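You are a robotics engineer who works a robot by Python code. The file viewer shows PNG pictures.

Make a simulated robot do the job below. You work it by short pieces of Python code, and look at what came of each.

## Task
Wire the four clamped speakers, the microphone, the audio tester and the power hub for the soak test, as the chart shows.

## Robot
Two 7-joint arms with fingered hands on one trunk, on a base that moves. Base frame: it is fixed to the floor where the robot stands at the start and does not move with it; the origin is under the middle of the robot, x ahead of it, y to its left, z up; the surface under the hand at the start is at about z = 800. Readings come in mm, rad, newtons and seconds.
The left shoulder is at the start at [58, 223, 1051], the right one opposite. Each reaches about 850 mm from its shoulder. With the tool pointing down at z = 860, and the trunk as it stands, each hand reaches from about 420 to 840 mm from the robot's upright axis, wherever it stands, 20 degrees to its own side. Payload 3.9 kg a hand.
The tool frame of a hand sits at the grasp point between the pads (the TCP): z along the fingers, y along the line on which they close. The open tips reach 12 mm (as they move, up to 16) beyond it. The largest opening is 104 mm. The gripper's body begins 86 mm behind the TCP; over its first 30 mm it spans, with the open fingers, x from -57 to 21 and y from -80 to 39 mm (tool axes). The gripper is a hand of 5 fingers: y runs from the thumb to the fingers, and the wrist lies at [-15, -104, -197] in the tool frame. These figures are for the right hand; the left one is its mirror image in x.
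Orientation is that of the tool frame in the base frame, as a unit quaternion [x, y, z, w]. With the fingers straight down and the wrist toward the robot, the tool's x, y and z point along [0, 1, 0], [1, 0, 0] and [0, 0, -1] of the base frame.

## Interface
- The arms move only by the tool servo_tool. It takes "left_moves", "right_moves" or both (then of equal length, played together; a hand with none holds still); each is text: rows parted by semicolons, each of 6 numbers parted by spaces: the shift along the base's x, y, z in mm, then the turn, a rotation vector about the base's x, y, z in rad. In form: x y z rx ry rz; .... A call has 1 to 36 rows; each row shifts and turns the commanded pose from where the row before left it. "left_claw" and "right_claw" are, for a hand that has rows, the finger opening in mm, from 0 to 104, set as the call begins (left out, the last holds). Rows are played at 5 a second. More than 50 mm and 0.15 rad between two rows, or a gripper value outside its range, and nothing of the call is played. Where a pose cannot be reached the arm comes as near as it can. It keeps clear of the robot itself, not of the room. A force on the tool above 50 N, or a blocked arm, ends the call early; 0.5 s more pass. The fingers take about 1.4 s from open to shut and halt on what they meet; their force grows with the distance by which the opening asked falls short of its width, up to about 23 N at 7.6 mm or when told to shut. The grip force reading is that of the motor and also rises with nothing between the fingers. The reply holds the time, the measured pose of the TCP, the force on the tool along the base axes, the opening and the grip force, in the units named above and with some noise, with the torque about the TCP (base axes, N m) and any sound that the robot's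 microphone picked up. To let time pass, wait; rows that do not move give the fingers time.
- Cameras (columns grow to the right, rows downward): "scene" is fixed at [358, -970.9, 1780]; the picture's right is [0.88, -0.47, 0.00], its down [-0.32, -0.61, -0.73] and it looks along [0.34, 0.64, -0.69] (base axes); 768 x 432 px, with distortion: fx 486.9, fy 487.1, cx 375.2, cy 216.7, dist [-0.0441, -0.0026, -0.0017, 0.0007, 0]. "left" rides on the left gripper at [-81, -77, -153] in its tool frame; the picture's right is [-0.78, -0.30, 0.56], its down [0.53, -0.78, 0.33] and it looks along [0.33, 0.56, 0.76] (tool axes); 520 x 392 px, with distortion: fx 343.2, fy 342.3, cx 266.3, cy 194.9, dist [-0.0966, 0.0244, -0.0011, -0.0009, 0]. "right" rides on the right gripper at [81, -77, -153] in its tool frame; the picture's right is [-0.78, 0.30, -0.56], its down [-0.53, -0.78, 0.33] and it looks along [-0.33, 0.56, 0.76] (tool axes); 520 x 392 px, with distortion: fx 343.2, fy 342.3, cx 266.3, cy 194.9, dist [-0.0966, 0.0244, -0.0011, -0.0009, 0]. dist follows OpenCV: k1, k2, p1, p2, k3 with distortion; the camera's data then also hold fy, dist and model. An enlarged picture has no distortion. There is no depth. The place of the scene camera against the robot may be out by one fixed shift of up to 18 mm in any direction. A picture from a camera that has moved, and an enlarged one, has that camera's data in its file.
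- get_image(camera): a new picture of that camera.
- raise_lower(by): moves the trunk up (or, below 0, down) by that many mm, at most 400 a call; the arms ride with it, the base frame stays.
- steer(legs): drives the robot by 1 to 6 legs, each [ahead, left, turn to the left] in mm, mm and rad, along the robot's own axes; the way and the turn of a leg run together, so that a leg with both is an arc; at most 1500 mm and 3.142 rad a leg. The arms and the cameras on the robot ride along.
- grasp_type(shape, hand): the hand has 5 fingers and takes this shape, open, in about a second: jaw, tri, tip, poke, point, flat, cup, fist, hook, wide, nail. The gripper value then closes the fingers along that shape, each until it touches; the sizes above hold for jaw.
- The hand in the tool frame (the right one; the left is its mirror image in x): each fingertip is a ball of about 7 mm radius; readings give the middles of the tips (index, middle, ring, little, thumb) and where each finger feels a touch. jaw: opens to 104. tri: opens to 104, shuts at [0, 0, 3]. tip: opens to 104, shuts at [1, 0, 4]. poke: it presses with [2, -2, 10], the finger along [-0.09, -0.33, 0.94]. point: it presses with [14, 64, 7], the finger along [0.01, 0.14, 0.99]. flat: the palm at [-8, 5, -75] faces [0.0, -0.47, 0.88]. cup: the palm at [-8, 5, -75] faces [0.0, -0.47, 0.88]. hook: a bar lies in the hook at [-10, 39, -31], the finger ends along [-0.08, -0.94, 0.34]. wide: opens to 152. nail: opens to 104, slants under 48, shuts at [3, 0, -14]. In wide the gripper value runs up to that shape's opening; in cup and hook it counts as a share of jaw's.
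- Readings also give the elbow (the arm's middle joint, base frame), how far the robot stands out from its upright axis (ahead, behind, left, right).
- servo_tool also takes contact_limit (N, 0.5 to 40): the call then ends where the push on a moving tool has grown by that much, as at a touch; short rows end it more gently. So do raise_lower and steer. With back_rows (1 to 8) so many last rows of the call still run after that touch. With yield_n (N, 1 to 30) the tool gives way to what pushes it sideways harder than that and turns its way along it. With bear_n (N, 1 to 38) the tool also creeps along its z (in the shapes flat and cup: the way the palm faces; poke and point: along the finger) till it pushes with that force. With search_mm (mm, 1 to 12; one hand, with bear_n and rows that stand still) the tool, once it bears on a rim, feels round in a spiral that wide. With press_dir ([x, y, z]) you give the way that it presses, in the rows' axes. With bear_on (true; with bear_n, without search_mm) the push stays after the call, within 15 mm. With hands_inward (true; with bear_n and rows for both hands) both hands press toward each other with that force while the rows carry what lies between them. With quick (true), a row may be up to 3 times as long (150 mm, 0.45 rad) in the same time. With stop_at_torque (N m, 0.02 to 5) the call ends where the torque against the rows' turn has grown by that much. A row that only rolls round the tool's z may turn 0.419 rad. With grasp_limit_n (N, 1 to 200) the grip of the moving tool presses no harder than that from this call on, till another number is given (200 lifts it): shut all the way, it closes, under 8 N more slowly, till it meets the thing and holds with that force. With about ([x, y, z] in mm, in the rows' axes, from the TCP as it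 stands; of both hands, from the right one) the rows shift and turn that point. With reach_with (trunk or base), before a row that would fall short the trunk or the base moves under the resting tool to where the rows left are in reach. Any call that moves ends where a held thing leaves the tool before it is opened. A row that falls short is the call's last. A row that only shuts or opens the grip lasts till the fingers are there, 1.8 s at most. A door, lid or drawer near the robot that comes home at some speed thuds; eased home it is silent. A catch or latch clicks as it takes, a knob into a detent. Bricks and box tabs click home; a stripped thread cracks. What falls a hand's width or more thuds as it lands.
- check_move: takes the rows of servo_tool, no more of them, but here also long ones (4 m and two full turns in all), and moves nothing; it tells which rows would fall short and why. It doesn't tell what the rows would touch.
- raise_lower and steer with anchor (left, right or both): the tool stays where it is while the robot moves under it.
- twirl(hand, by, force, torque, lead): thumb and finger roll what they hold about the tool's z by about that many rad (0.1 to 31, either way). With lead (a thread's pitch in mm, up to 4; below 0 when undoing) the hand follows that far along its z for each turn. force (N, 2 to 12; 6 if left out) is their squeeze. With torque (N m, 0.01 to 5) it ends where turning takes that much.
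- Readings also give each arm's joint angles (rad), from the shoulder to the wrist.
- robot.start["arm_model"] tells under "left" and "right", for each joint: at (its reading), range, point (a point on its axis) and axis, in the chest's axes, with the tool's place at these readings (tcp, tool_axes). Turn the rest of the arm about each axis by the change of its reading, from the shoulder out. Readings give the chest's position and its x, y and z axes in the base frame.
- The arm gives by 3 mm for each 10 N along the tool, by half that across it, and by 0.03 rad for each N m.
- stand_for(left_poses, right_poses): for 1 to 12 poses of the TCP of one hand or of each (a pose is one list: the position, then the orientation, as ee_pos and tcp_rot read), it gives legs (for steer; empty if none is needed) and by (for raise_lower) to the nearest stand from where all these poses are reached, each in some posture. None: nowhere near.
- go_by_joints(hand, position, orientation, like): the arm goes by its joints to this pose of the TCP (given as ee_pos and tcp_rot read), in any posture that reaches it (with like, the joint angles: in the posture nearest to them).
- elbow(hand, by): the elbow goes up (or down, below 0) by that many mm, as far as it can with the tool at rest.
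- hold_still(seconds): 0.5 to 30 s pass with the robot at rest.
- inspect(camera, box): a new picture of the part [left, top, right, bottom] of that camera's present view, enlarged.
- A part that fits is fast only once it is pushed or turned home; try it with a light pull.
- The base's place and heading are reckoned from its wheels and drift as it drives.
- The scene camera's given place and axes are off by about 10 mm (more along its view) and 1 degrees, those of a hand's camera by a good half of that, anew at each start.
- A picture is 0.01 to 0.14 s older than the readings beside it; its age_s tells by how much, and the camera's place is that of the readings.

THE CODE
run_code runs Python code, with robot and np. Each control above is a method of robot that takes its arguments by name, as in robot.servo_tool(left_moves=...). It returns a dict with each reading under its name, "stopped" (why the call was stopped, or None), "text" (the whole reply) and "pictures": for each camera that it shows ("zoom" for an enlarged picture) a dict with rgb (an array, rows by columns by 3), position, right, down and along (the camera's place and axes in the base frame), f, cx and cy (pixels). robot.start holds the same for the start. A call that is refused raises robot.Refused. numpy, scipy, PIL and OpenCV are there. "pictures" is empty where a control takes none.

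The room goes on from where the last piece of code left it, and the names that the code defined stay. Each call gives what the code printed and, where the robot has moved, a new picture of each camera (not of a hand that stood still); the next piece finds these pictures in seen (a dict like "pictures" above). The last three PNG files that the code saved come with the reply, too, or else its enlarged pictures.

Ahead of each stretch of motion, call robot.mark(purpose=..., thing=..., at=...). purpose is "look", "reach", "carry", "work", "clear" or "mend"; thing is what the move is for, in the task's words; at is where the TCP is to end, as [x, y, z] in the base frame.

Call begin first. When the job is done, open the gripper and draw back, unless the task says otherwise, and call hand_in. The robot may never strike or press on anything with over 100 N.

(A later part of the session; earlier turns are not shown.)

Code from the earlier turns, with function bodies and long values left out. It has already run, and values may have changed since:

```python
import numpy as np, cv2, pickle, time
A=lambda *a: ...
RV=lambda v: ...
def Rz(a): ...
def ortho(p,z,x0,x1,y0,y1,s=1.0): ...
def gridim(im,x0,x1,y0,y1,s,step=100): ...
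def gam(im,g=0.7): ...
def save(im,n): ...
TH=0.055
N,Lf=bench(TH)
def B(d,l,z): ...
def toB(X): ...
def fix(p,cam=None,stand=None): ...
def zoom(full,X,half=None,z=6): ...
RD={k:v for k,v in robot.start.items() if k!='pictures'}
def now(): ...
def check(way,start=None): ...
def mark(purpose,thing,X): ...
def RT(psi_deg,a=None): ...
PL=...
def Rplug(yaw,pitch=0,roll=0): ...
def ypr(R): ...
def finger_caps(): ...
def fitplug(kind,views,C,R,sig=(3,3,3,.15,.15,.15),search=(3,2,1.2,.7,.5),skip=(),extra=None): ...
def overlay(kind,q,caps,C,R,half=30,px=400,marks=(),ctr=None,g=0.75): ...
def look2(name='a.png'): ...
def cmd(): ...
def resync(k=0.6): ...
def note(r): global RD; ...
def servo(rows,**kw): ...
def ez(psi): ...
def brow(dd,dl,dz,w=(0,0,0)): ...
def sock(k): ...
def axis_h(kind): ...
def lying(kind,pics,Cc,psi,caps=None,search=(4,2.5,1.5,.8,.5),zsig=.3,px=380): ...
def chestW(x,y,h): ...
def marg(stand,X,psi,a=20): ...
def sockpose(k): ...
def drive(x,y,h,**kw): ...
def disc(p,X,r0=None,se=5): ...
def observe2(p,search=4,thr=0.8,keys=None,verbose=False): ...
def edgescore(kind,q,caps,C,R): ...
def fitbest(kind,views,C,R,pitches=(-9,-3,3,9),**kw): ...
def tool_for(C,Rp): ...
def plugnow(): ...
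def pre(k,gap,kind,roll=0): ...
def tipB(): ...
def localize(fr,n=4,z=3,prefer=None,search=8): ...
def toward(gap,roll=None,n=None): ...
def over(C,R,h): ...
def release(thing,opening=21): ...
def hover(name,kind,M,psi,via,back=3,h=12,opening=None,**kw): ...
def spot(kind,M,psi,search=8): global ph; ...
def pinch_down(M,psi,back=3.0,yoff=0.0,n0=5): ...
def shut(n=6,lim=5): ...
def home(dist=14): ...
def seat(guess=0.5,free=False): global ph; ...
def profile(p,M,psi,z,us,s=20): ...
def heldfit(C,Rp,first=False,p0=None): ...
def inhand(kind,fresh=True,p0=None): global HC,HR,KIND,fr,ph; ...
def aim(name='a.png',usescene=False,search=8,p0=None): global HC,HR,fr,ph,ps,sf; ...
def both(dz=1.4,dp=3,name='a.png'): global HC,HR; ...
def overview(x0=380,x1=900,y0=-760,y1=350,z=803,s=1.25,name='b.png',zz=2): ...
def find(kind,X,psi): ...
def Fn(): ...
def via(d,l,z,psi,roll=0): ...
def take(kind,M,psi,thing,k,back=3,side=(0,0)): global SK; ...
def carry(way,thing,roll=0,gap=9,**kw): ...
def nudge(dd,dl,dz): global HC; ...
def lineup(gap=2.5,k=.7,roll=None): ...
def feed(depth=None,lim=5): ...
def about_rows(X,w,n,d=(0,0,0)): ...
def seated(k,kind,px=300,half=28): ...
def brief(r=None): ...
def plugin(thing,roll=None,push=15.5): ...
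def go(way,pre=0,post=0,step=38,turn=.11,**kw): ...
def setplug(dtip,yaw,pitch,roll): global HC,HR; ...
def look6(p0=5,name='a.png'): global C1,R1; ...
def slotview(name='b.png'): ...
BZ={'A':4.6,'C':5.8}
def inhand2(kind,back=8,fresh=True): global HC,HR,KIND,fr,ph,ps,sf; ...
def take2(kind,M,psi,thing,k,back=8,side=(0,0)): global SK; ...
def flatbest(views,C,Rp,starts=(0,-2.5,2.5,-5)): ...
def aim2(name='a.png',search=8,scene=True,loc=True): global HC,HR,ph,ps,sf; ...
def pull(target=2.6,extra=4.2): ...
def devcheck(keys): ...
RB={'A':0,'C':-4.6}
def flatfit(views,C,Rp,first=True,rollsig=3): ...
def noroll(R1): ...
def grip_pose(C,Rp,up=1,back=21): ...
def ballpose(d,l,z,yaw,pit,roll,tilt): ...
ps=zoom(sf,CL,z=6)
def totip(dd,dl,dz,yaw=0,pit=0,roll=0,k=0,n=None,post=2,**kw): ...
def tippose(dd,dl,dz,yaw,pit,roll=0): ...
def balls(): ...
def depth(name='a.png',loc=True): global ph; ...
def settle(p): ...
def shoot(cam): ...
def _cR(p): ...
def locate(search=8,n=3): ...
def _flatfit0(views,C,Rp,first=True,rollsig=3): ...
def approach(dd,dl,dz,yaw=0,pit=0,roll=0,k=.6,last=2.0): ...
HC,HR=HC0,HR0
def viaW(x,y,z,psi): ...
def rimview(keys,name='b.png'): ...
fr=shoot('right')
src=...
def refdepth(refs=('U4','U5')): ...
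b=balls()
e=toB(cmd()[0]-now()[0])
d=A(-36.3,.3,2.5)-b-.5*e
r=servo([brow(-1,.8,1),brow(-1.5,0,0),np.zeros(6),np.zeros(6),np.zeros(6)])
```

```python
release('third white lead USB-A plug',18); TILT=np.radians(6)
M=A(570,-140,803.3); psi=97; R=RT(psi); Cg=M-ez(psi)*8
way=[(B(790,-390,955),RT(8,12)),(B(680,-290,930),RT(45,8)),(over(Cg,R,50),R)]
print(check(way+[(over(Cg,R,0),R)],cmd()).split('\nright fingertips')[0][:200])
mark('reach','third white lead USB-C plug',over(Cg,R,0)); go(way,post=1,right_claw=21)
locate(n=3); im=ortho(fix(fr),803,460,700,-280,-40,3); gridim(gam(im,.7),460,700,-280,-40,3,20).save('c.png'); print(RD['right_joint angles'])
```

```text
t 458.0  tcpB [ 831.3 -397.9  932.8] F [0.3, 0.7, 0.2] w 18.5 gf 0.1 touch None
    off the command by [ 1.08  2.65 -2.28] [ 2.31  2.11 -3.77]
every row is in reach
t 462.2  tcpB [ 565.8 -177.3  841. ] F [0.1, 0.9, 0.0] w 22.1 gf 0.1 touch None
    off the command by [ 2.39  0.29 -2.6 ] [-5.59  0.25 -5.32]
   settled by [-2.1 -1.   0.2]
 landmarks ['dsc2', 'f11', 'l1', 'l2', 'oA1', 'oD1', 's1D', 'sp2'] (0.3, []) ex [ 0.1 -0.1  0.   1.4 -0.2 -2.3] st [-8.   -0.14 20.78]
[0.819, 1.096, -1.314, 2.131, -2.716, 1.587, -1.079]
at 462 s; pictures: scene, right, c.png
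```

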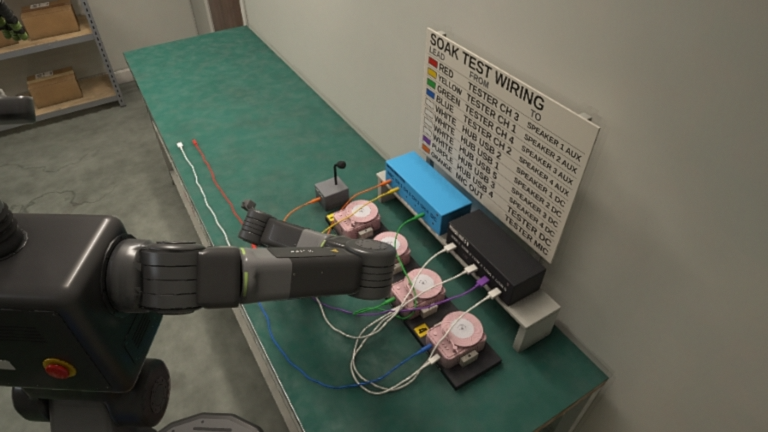

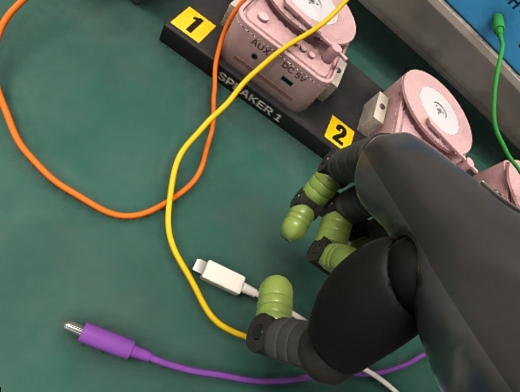

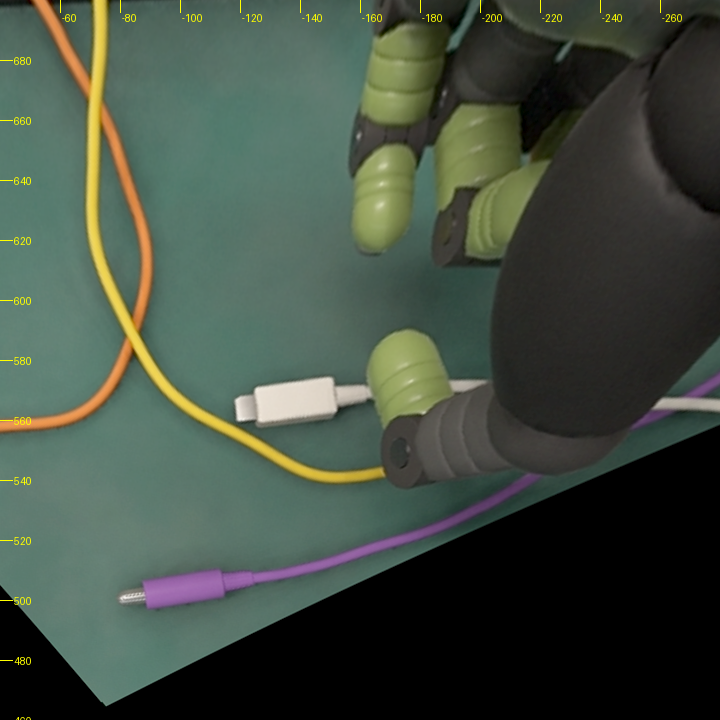

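```python
ph=zoom(fr,A(566,-138,804),z=4); M,psi,im=lying('C',[ph],A(566,-138,0),96,search=(4,2.5,1.5,.8,.5),px=420); save(im,'b.png')
TILT=np.radians(15); R=RT(psi); Cg=M-ez(psi)*20+R[:,1]*3.5
mark('reach','third white lead USB-C plug',over(Cg,R,0))
go([(over(Cg,R,25),R),(over(Cg,R,10),R)],post=1,step=16,right_claw=13)
M,psi=spot('C',M,psi); print(RD['right_joint angles'])
```

```text
lying C mid [ 565.53 -138.01  803.49] B [ 557.87 -166.28  803.49] ypr [97.49 -0.68 -4.4 ] {'sd': array([0.12, 0.1 , 0.28, 0.56, 0.83, 0.26]), 'n': array([174]), 'med': 0.43}
t 463.6  tcpB [ 564.9 -185.3  802.6] F [-0.6, 0.1, 0.2] w 13.8 gf 0.1 touch None
   settled by [-0.3 -0.6 -0.8]
 landmarks ['dsc2', 'f11', 'l2', 'oD1', 'oD2', 's1D', 's2D', 'sp2'] (0.31, []) ex [-0.3  0.5 -0.1 -0.9 -0.   0.8] st [-8.09 -0.04 20.56]
lying C mid [ 565.41 -137.52  803.67] B [ 557.78 -165.8   803.67] ypr [97.34 -1.04 -4.66] {'sd': array([0.13, 0.07, 0.27, 0.57, 1.  , 0.37]), 'n': array([165]), 'med': 0.43}
[1.152, 1.147, -1.902, 2.103, -2.855, 1.288, -0.705]
at 464 s; pictures: scene, right, b.png, a.png
```

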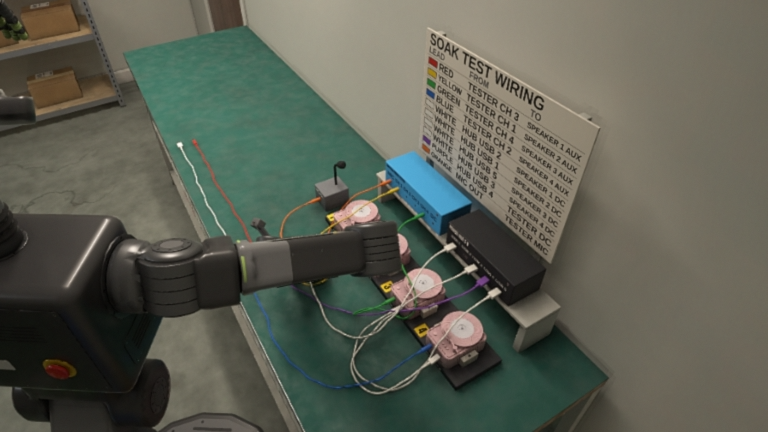

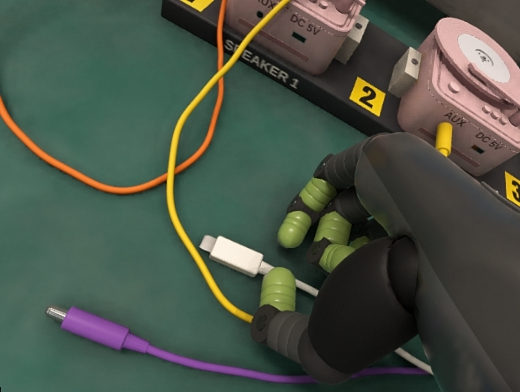

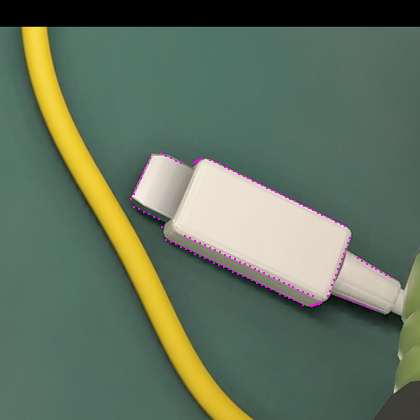

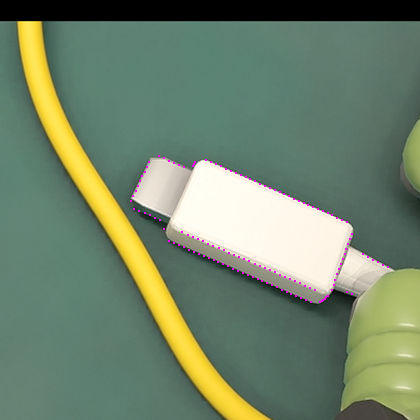

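```python
pinch_down(M,psi,20,yoff=2.5,n0=4); r=shut(7); SK='D2'; KIND='C'
fr=shoot('right'); i0=gam(zoom(fr,now()[0]+now()[1]@A(14,-2,-5),z=4)['rgb'],.9)
assert r['right_finger_force']>2.5 and r.get('right_touch'),'no hold'
mark('carry','third white lead USB-C plug',sock(SK)-N*50)
r=servo([brow(0,0,5),brow(.5,-.5,7),brow(2,-2,8),np.zeros(6)],right_claw=0,grasp_limit_n=10); print(r['right_fingertips'][0],r['right_fingertips'][4])
BZ['C']=5.5; i1=inhand2('C',20); save(np.hstack([i0,cv2.resize(i1,(392,392))]),'b.png')
```

```text
t 465.1  tcpB [ 562.2 -182.8  793.4] F [-0.34, -0.18, 1.37] w 14.4 gf 0.0 touch {4: [-1.9, -14.5, -8.1]}
    pinch off target [1.34 0.1  0.58]
t 467.0  tcpB [ 562.7 -183.3  793.4] F [0.63, -0.5, 3.24] w 5.7 gf 5.4 touch {0: [3.7, 6.2, -6.8], 4: [7.4, -7.9, -9.0]}
    [4.2, 8.7, -13.6] [3.2, -12.5, -16.1]
   settled by [ 0.9 -1.6 -1.6]
t 468.0  tcpB [ 564.  -186.6  812.4] F [0.2, -0.1, 0.6] w 2.1 gf 4.7 touch {0: [2.7, 1.1, -9.2], 4: [1.6, -5.1, -9.5]}
[4.5, 5.2, -13.8] [2.5, -10.0, -15.5]
   settled by [ 0.2  0.5 -1.8]
in hand [32.45 -1.96  5.01] [ 2.07 -5.71  5.39] balls [-33.65   0.52   5.87] [166] 0.5
at 468 s; pictures: scene, right, b.png
```

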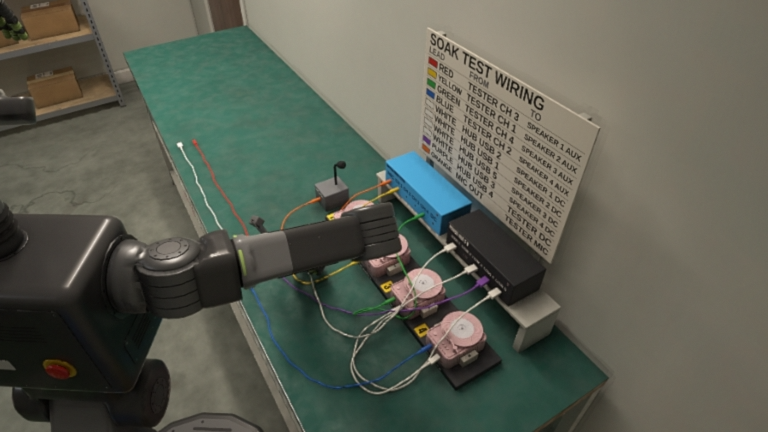

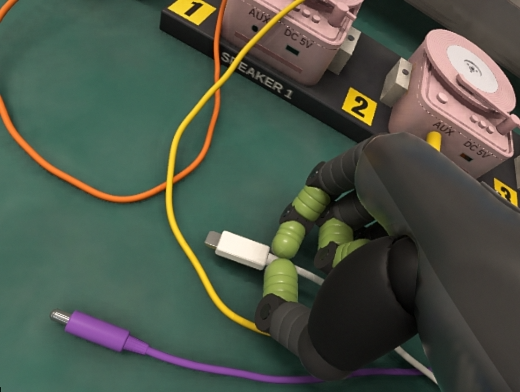

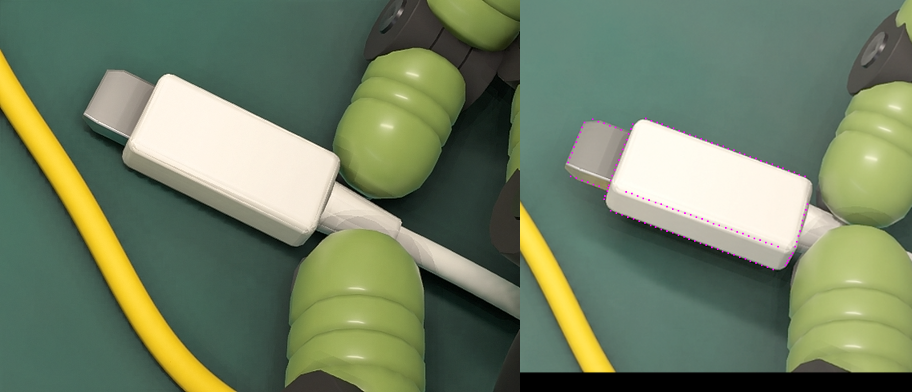

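```python
way=[via(590,-200,848,58),via(625,-268,858,18),via(662,-287,847,3),pre(SK,9,'C')]
t=check(way+[pre(SK,-16,KIND)],cmd()).split('\nright fingertips')[0]; assert t.startswith('every'),t
mark('carry','third white lead USB-C plug',way[-1][0]); r=go(way,step=22,turn=.1,post=2)
if not r['stopped']: aim2(); slotview('c.png')
print(RD['right_joint angles'],RD['right_elbow'])
```

```text
t 472.4  tcpB [ 655.5 -287.1  832.1] F [0.27, 0.01, -0.33] w 0.6 gf 5.1 touch {0: [2.5, 0.7, -9.0], 4: [2.1, -4.7, -8.3]}
    off the command by [ 2.38 -0.28 -0.88] [-2.7   0.1   3.43]
   settled by [-2.  -0.1  0.2]
 landmarks ['dsc2', 'dsc3', 'k2', 'l3', 'sp3'] (0.47, []) ex [-0.8 -0.1  0.1 -0.3 -1.3 -0.4] st [-7.85 -0.01 20.6 ]
 1 cam: tip [-7.95 -0.7   1.4 ] ypr [-1.4   1.54 -2.4 ] balls [-33.68   0.15   6.32] [159] 0.59
 2 cam: tip [-7.98 -0.17  2.23] ypr [-0.66  2.88 -1.07] balls [-33.52   0.27   6.43] [145 114] 0.82
 in hand [32.89 -1.7   2.17] [ 0.84 -3.    4.51] cmd-meas [-1.37  0.31  1.01]
[1.339, 0.974, -1.916, 1.635, -1.918, 1.838, 0.335] [618.8, -403.0, 1159.1]
at 472 s; pictures: scene, right, a.png, c.png
```

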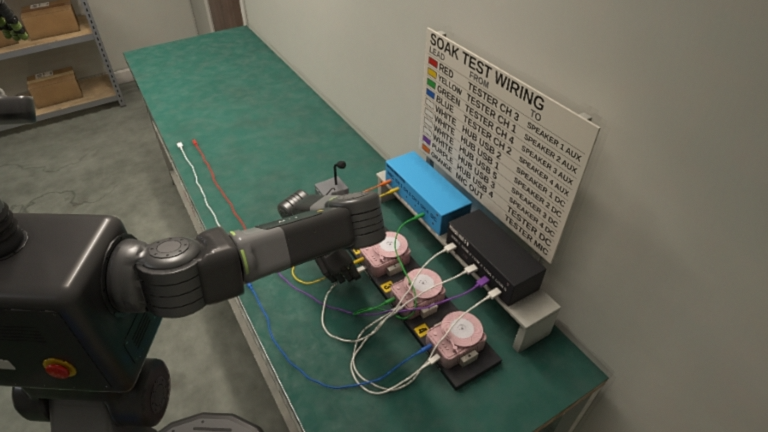

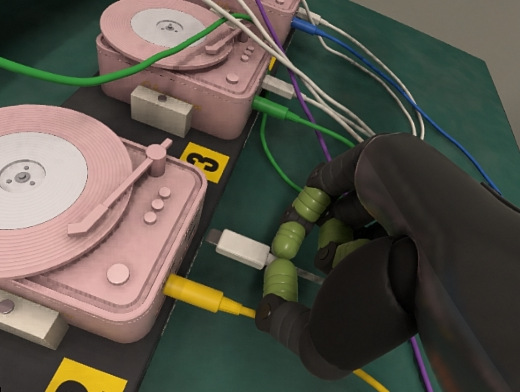

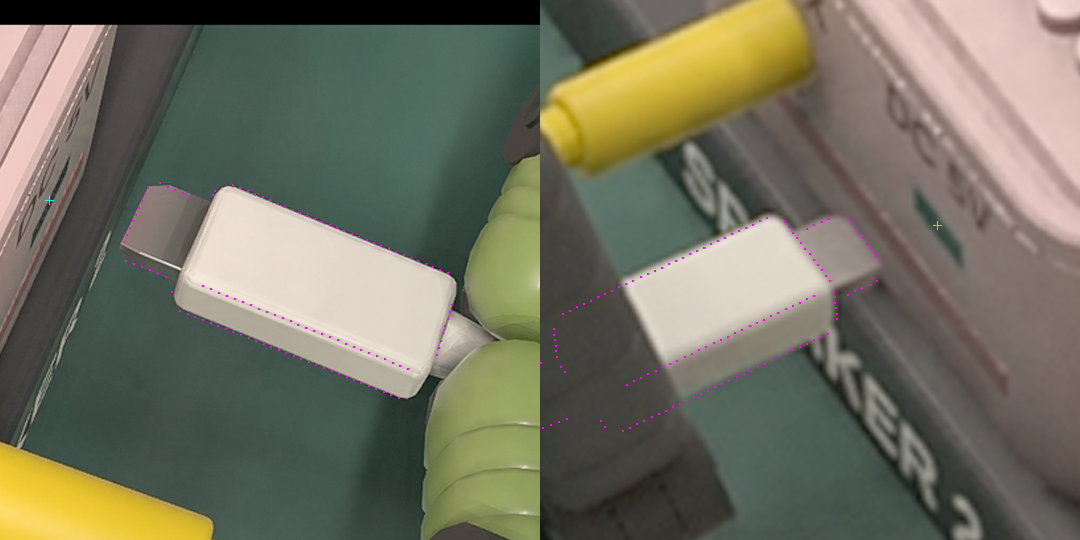

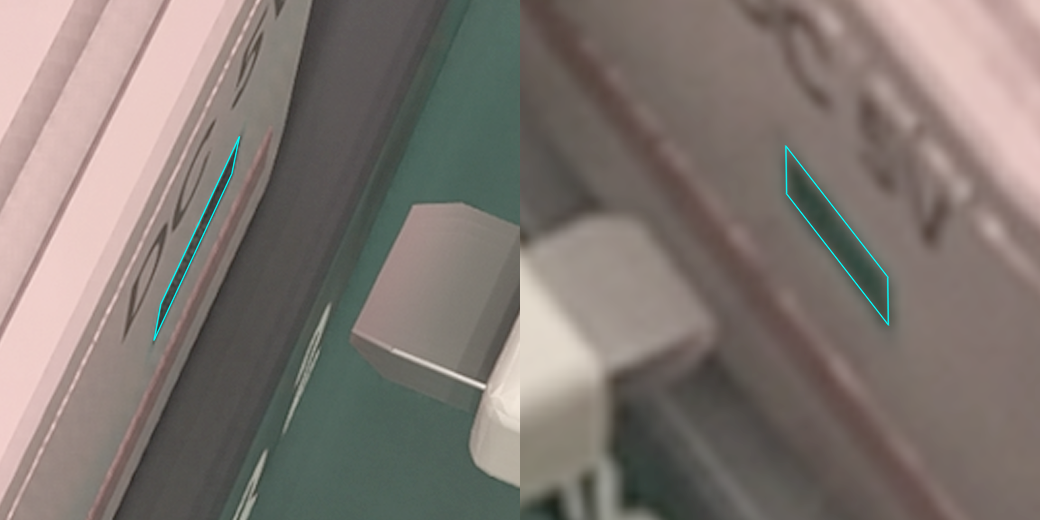

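```python
src='''
def refit(rolls=(-14,-7,0,7),name='a.png'):
    global HC,HR
    caps=finger_caps(); V=[(fix(ph),caps),(fix(ps),caps)]; C,Rp=plugnow(); out=[]; P,R=now(); b=np.radians(RB[KIND])
    for r0 in rolls:
        a=np.radians(ypr(Rp)); C1,R1,inf=fitplug(KIND,V,C,Rplug(a[0],a[1],np.radians(r0)+b),sig=(3,3,3,.15,.1,.1),search=(1.2,.8,.6,.5))
        out.append((round(sum(edgescore(KIND,v[0],caps,C1,R1) for v in V),2),C1,R1,inf))
    out.sort(key=lambda o:-o[0])
    for s,C1,R1,inf in out: print('  ',s,'tip',(toB(C1+R1[:,0]*PL[KIND]['pl'])-toB(sock(SK))).round(2),'ypr',ypr(Rz(-TH)@R1@RV([-b,0,0])).round(1),inf['n'],inf['med'])
    s,C1,R1,inf=out[0]; HC=R.T@(C1-P); HR=R.T@R1@RV([-b,0,0])
    save(np.hstack([overlay(KIND,V[0][0],caps,C1,R1,24,540,[sock(SK)],ctr=C1-N*9,g=.8),overlay(KIND,V[1][0],[],C1,R1,24,540,[sock(SK)],ctr=C1-N*3,g=.7)]),name)
'''
open('lib11.py','a').write(src); exec(src); refit()
```

```text
10.92 tip [-8.01 -0.05  2.45] ypr [-0.2  3.8 -1.2] [145 115] 0.8
   10.91 tip [-8.01 -0.06  2.44] ypr [-0.2  3.7 -1.2] [145 115] 0.85
   10.89 tip [-8.01 -0.02  2.51] ypr [-0.1  4.  -1.2] [145 115] 0.84
   10.88 tip [-8.01 -0.02  2.51] ypr [-0.   4.  -1.1] [146 115] 0.81
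at 472 s; pictures: a.png
```

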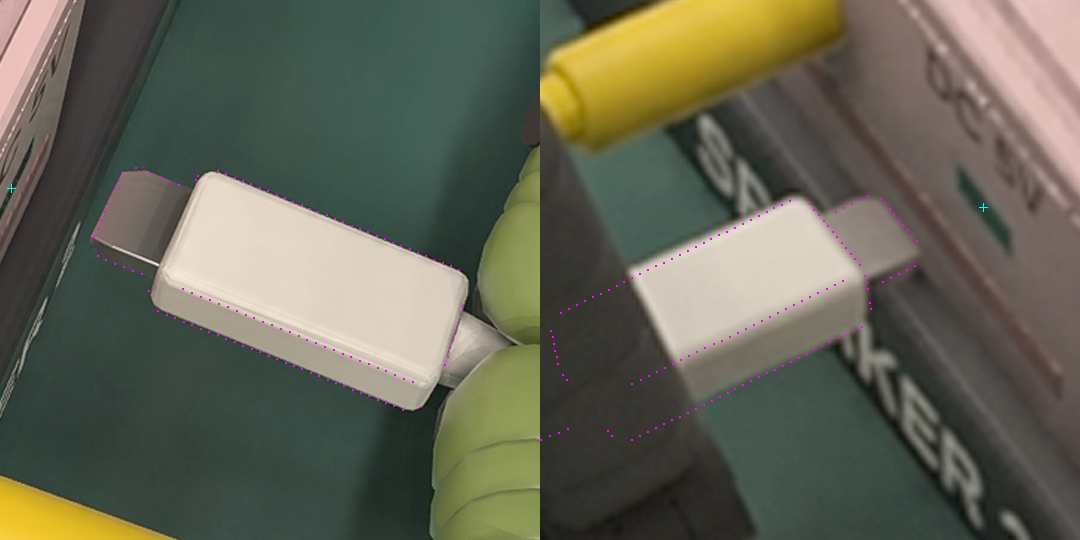

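```python
mark('work','third white lead USB-C plug into speaker 2 DC',pre(SK,-6.7,'C')[0])
approach(-2.5,0,0,0,1,0,k=.5); aim2(); refit((0,))
```

```text
t 473.3  tcpB [ 660.3 -286.   831.5] F [0.3, 0.4, -0.5] w 0.0 gf 4.0 touch {0: [1.4, 1.4, -9.5], 4: [1.1, -4.6, -7.5]}
   settled by [-0.7 -1.6 -1.2]
 landmarks ['dsc2', 'dsc3', 'k2', 'l3', 'sp3'] (0.61, []) ex [-0.  -0.  -0.6  0.2 -0.2  0.3] st [-7.82  0.06 20.63]
 1 cam: tip [-2.22 -3.89 -4.19] ypr [-4.71 -4.49 -4.48] balls [-34.54   0.19   6.61] [161] 0.44
 2 cam: tip [-2.23 -3.95 -4.34] ypr [-4.76 -4.47 -3.57] balls [-34.54   0.3    6.77] [160 105] 0.66
 in hand [32.09  0.99  5.38] [-2.94 -8.01  0.43] cmd-meas [-0.76  0.52  1.09]
   11.15 tip [-2.18 -3.82 -4.08] ypr [-4.2 -3.4 -3.6] [161 107] 0.55
at 474 s; pictures: scene, right, a.png
```

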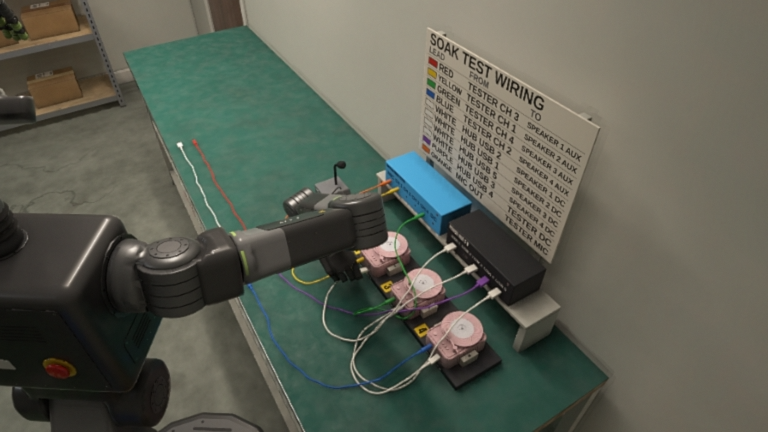

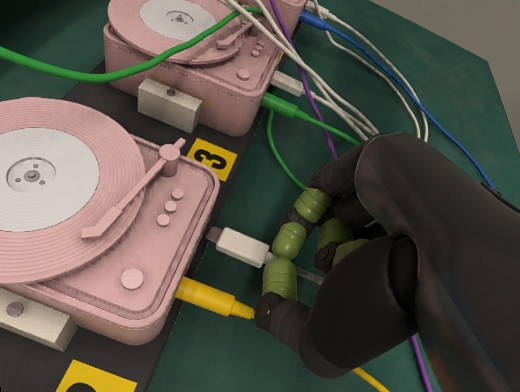

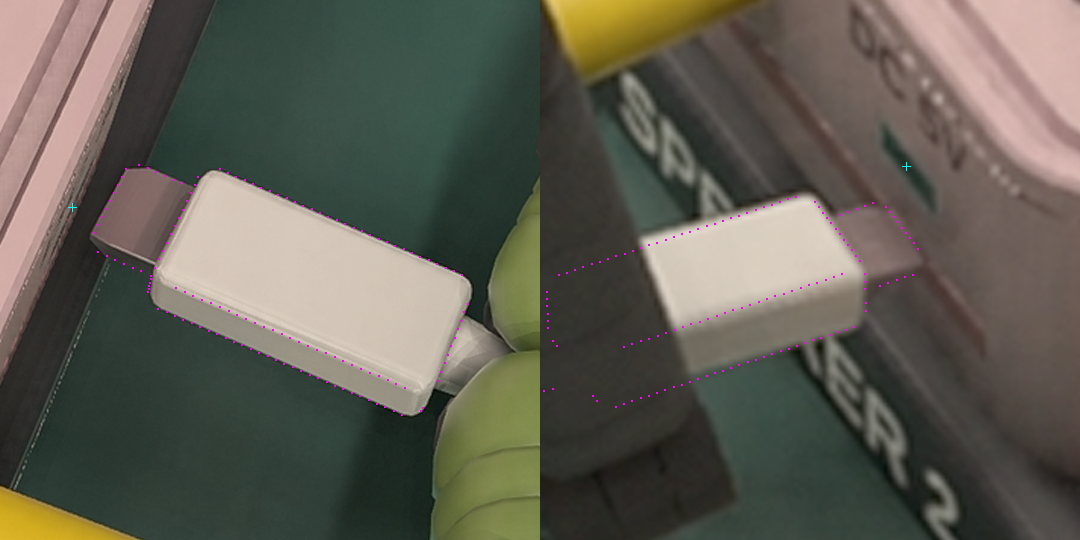

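```python
import inspect as _ins, glob
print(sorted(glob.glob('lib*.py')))
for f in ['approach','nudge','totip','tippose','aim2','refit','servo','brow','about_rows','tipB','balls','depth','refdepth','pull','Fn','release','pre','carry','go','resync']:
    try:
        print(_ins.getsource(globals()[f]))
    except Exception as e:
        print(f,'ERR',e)
from PIL import Image
Image.fromarray(robot.get_image(camera='right')['pictures']['right']['rgb']).save('r.png')
```

```text
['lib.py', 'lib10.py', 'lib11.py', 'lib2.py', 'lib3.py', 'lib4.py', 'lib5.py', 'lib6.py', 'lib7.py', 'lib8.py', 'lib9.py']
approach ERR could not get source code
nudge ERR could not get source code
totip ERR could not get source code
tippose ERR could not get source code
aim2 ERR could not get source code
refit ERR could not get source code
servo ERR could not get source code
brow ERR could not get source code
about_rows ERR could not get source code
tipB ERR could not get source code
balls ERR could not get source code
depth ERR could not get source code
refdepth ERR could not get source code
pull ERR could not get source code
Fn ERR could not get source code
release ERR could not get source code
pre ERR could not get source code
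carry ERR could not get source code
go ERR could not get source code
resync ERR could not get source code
at 474 s; pictures: r.png
```

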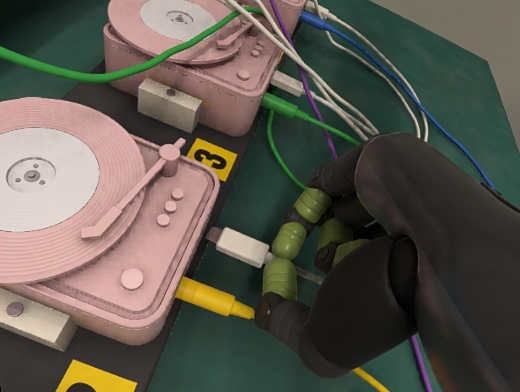

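```python
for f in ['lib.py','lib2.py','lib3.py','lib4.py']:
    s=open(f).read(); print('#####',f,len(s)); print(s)
Image.fromarray(np.zeros((8,8,3),np.uint8)).save('r.png')
```

```text
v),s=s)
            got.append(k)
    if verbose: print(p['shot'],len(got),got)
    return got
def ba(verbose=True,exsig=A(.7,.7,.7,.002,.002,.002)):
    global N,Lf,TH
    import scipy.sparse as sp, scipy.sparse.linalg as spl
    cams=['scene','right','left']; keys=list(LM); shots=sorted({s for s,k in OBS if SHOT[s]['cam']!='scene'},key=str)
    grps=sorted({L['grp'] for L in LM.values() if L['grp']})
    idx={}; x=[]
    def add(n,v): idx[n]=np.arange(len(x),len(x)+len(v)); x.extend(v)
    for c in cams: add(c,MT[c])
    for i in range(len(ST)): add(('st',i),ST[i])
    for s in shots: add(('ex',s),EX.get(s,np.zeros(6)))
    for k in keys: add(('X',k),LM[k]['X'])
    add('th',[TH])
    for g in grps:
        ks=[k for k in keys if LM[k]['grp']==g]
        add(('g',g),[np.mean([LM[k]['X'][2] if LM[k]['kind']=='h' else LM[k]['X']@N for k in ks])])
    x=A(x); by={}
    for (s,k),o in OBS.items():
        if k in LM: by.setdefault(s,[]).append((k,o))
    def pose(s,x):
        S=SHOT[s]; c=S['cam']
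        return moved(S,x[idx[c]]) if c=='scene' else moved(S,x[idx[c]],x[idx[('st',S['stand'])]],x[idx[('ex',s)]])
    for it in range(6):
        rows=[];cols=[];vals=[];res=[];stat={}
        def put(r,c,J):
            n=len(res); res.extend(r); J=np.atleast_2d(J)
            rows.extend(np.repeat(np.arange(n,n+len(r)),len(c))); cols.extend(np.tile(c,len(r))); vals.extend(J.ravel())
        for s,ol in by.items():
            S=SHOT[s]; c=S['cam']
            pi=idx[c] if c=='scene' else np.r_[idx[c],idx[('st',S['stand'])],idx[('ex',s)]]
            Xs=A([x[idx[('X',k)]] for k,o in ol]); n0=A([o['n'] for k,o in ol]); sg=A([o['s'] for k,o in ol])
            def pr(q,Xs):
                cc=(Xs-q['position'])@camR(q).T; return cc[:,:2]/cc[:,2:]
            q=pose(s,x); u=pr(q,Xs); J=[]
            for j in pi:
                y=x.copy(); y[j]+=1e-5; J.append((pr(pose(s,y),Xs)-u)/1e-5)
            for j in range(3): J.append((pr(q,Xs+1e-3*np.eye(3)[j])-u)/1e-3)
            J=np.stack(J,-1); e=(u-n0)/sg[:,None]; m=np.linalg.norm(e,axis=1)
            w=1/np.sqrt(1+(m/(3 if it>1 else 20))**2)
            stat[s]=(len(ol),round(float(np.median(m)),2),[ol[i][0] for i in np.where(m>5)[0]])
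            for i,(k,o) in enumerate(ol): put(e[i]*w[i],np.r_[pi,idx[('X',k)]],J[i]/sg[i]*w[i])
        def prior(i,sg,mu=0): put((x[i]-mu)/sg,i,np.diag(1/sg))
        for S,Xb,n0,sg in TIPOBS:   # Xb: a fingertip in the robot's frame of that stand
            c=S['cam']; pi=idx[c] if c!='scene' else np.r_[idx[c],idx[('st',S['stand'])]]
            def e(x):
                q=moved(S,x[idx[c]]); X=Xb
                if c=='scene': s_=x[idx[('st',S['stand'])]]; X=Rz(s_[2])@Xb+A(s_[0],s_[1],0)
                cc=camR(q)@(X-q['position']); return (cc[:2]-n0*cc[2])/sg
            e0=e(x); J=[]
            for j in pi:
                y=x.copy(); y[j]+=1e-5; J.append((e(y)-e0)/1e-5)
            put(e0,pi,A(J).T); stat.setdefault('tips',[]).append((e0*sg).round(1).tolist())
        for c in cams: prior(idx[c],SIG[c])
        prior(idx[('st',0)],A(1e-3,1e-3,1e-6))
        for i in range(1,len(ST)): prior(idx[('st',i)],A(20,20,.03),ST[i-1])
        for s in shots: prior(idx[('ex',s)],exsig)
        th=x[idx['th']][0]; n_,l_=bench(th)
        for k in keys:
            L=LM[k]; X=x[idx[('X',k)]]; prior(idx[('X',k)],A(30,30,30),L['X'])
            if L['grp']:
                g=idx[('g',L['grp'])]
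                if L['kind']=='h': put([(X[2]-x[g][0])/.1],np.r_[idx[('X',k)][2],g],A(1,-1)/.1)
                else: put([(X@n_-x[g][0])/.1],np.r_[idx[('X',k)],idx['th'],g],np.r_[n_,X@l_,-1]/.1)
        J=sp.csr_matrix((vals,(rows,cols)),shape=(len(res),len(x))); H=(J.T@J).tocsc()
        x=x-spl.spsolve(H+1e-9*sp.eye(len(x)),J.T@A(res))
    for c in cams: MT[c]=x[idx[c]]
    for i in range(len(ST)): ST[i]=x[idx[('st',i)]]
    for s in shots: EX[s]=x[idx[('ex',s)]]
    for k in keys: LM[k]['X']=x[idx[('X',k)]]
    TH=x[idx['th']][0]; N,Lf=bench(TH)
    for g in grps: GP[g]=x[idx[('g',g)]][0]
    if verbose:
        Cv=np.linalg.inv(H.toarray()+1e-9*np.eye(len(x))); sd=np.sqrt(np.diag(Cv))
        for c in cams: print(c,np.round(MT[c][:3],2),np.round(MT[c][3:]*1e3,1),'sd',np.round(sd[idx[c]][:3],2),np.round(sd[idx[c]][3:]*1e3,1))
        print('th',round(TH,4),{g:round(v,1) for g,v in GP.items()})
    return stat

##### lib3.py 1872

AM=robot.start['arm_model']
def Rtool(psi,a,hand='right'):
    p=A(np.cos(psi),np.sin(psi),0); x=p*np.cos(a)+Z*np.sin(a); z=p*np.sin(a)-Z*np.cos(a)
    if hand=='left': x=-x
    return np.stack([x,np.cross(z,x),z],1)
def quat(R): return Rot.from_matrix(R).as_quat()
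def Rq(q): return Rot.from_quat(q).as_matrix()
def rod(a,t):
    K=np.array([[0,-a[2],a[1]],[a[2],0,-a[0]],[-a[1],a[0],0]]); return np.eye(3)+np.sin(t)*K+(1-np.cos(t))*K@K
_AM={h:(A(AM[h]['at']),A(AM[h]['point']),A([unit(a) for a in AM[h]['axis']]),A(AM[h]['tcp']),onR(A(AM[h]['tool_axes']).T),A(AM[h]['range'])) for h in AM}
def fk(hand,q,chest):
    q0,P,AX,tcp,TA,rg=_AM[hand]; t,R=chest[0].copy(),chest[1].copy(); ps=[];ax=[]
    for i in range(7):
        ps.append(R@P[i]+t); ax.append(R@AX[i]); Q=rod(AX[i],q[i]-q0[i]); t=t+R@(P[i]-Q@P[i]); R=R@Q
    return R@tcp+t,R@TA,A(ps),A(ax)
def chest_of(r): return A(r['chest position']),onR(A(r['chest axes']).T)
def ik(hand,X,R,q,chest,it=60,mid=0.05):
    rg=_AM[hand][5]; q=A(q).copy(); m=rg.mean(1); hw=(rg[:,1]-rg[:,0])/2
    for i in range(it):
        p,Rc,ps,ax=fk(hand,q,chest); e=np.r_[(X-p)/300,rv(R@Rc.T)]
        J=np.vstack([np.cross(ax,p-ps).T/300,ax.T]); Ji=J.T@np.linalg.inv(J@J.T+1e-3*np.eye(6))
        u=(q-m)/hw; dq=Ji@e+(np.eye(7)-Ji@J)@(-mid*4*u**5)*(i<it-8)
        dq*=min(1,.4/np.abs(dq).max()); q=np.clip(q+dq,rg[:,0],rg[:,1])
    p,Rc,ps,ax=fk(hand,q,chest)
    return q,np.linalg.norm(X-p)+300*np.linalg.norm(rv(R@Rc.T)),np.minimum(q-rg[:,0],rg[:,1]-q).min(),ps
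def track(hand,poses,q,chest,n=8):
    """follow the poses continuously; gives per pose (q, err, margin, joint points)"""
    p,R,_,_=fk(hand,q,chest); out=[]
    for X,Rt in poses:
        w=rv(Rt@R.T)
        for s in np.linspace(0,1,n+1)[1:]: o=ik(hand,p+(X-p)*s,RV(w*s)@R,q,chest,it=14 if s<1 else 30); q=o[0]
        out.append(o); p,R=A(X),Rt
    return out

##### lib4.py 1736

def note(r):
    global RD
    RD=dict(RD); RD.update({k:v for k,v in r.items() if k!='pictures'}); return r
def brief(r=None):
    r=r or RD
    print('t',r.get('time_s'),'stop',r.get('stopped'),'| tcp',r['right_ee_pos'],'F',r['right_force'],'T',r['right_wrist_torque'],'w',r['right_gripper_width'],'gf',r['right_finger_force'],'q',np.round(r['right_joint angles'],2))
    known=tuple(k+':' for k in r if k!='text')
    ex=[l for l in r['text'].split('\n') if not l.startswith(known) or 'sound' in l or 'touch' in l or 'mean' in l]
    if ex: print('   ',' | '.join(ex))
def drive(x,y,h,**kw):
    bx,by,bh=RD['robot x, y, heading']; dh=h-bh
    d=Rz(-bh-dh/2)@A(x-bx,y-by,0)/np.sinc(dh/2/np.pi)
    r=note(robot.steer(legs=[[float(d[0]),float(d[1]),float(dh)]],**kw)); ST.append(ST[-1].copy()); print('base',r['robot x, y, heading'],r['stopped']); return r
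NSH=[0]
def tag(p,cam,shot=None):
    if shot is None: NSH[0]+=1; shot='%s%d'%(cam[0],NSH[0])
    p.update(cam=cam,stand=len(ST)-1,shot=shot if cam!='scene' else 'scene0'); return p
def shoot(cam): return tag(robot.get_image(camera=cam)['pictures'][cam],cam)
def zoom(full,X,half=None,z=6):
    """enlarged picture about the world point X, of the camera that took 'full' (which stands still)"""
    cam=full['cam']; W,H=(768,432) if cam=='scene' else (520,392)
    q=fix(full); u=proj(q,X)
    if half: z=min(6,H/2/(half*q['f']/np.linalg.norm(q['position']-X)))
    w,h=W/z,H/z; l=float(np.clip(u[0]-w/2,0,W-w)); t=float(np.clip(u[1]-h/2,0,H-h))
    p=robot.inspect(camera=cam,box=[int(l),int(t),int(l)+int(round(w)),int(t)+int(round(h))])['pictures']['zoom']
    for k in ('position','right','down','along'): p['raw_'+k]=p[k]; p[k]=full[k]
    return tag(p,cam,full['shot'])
at 474 s; pictures: r.png
```

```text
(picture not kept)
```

```python
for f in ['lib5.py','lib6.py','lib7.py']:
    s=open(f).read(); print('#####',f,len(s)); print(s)
Image.fromarray(np.zeros((8,8,3),np.uint8)).save('r.png')
```

```text
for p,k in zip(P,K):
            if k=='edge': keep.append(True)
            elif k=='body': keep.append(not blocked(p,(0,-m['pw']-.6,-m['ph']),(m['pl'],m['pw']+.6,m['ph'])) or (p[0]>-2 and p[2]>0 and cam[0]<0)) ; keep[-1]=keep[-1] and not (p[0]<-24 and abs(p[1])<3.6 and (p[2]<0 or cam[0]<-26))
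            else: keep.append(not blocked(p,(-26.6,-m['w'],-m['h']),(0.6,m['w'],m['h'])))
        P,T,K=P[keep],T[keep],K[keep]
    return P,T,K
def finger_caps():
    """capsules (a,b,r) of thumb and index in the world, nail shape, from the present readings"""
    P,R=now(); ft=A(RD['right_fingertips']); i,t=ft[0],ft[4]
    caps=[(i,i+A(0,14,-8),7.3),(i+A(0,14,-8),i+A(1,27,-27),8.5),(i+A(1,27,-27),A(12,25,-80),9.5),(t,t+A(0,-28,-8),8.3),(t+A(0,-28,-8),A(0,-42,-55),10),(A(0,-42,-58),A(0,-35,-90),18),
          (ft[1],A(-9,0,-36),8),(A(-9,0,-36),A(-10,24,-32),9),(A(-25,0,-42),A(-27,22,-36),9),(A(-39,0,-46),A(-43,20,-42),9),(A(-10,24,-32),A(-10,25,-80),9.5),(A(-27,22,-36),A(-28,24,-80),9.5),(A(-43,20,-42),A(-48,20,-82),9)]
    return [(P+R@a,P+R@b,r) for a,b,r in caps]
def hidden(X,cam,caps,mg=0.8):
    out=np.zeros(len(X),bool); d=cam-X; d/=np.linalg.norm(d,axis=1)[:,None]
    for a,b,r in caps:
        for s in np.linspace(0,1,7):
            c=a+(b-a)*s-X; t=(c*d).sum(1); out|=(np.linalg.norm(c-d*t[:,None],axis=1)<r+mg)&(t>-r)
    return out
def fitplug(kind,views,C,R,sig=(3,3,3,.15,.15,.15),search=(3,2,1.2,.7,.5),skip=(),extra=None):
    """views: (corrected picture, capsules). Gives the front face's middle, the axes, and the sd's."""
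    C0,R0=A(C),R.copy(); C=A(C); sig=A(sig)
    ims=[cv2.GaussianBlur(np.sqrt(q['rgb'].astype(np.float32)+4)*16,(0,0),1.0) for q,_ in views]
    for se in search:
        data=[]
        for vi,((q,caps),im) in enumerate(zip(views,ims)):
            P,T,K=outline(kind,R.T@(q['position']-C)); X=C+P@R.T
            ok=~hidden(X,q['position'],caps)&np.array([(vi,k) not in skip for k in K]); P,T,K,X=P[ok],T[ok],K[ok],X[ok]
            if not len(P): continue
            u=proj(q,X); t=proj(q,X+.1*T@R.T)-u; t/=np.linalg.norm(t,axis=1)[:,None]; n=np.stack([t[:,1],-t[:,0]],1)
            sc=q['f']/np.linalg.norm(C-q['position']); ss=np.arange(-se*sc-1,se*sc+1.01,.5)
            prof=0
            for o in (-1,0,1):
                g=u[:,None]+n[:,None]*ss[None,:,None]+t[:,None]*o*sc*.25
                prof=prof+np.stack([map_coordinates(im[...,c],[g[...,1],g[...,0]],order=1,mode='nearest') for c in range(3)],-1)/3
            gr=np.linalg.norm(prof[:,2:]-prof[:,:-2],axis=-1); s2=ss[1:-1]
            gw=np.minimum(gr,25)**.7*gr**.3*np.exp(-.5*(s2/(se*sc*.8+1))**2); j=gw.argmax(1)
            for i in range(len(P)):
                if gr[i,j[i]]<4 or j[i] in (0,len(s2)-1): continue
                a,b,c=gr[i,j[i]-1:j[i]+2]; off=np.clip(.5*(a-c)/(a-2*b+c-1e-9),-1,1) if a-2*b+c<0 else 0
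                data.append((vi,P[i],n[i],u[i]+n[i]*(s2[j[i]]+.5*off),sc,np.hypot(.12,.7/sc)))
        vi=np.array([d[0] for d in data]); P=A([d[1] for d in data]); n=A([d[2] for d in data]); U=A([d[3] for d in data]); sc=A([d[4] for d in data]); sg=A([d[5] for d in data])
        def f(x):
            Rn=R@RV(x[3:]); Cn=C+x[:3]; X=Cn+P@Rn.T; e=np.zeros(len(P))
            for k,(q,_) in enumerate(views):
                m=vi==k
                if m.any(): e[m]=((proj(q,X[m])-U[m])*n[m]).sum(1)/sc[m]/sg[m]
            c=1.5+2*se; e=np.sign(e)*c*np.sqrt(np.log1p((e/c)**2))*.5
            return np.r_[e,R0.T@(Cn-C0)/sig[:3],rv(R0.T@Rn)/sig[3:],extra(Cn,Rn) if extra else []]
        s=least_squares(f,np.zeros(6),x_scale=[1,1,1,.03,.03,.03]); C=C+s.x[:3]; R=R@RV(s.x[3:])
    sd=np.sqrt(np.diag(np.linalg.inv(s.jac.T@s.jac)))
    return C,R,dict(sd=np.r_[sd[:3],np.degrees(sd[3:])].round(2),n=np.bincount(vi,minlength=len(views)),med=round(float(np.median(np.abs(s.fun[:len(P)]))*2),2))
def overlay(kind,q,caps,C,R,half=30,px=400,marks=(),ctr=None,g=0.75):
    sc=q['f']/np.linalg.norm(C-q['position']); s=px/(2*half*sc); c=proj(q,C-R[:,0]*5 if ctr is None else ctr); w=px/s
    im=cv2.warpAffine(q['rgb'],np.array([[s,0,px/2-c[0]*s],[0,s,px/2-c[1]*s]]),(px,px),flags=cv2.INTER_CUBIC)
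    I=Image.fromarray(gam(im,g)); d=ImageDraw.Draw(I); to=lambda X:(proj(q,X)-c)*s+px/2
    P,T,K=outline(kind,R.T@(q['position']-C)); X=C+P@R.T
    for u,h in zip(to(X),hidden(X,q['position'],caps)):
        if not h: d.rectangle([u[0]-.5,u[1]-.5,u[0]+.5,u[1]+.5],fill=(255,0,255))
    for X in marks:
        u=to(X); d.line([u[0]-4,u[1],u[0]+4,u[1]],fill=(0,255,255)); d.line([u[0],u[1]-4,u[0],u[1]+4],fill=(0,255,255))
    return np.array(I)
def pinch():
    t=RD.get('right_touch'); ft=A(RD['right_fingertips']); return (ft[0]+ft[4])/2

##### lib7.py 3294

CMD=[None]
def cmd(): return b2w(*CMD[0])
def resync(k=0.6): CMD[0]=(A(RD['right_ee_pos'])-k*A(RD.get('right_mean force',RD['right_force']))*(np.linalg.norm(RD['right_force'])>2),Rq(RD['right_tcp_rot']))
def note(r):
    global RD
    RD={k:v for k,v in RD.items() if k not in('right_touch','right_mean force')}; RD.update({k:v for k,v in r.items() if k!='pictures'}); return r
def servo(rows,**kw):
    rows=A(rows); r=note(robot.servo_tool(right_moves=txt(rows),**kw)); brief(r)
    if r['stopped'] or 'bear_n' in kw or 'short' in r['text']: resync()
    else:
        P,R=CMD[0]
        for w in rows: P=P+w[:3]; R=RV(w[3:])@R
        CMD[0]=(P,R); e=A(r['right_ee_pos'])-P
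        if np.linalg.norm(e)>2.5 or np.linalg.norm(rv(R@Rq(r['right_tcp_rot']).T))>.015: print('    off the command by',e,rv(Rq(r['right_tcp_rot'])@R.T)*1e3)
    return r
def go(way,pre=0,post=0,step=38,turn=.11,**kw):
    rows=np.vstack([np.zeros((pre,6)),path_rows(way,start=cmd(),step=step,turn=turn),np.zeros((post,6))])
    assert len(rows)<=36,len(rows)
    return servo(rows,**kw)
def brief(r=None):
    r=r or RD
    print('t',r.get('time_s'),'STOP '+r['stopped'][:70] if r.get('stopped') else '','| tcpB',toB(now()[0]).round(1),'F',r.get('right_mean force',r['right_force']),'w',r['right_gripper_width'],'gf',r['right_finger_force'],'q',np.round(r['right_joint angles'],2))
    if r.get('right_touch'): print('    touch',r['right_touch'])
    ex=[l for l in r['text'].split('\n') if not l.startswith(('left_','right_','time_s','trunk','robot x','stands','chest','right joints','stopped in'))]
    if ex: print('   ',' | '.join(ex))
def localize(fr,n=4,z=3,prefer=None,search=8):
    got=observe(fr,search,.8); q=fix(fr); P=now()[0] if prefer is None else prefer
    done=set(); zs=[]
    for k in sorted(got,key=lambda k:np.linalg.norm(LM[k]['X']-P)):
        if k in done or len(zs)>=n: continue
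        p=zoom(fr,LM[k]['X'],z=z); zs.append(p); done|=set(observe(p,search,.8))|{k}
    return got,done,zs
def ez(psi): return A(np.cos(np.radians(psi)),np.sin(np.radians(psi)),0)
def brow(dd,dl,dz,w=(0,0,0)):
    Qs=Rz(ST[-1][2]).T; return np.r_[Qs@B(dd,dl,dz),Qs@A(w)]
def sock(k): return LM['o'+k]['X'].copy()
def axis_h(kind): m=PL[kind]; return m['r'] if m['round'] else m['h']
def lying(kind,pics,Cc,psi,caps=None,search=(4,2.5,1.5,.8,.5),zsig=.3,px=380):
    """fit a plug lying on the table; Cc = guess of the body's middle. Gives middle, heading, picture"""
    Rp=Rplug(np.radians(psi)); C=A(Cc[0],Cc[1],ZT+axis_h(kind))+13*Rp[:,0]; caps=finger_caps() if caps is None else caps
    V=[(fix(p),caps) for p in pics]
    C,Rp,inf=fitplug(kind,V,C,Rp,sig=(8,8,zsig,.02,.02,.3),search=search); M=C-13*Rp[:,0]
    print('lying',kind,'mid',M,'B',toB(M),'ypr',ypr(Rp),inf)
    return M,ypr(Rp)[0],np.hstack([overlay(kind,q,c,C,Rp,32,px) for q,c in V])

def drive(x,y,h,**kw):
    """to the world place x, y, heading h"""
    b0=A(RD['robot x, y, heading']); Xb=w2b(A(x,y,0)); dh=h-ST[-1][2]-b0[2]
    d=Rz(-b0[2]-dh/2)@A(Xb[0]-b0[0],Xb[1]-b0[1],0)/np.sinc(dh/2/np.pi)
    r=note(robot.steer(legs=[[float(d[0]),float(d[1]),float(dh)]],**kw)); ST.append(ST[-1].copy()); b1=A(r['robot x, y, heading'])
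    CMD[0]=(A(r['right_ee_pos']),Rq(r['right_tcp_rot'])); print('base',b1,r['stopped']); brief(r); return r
at 474 s; pictures: r.png
```

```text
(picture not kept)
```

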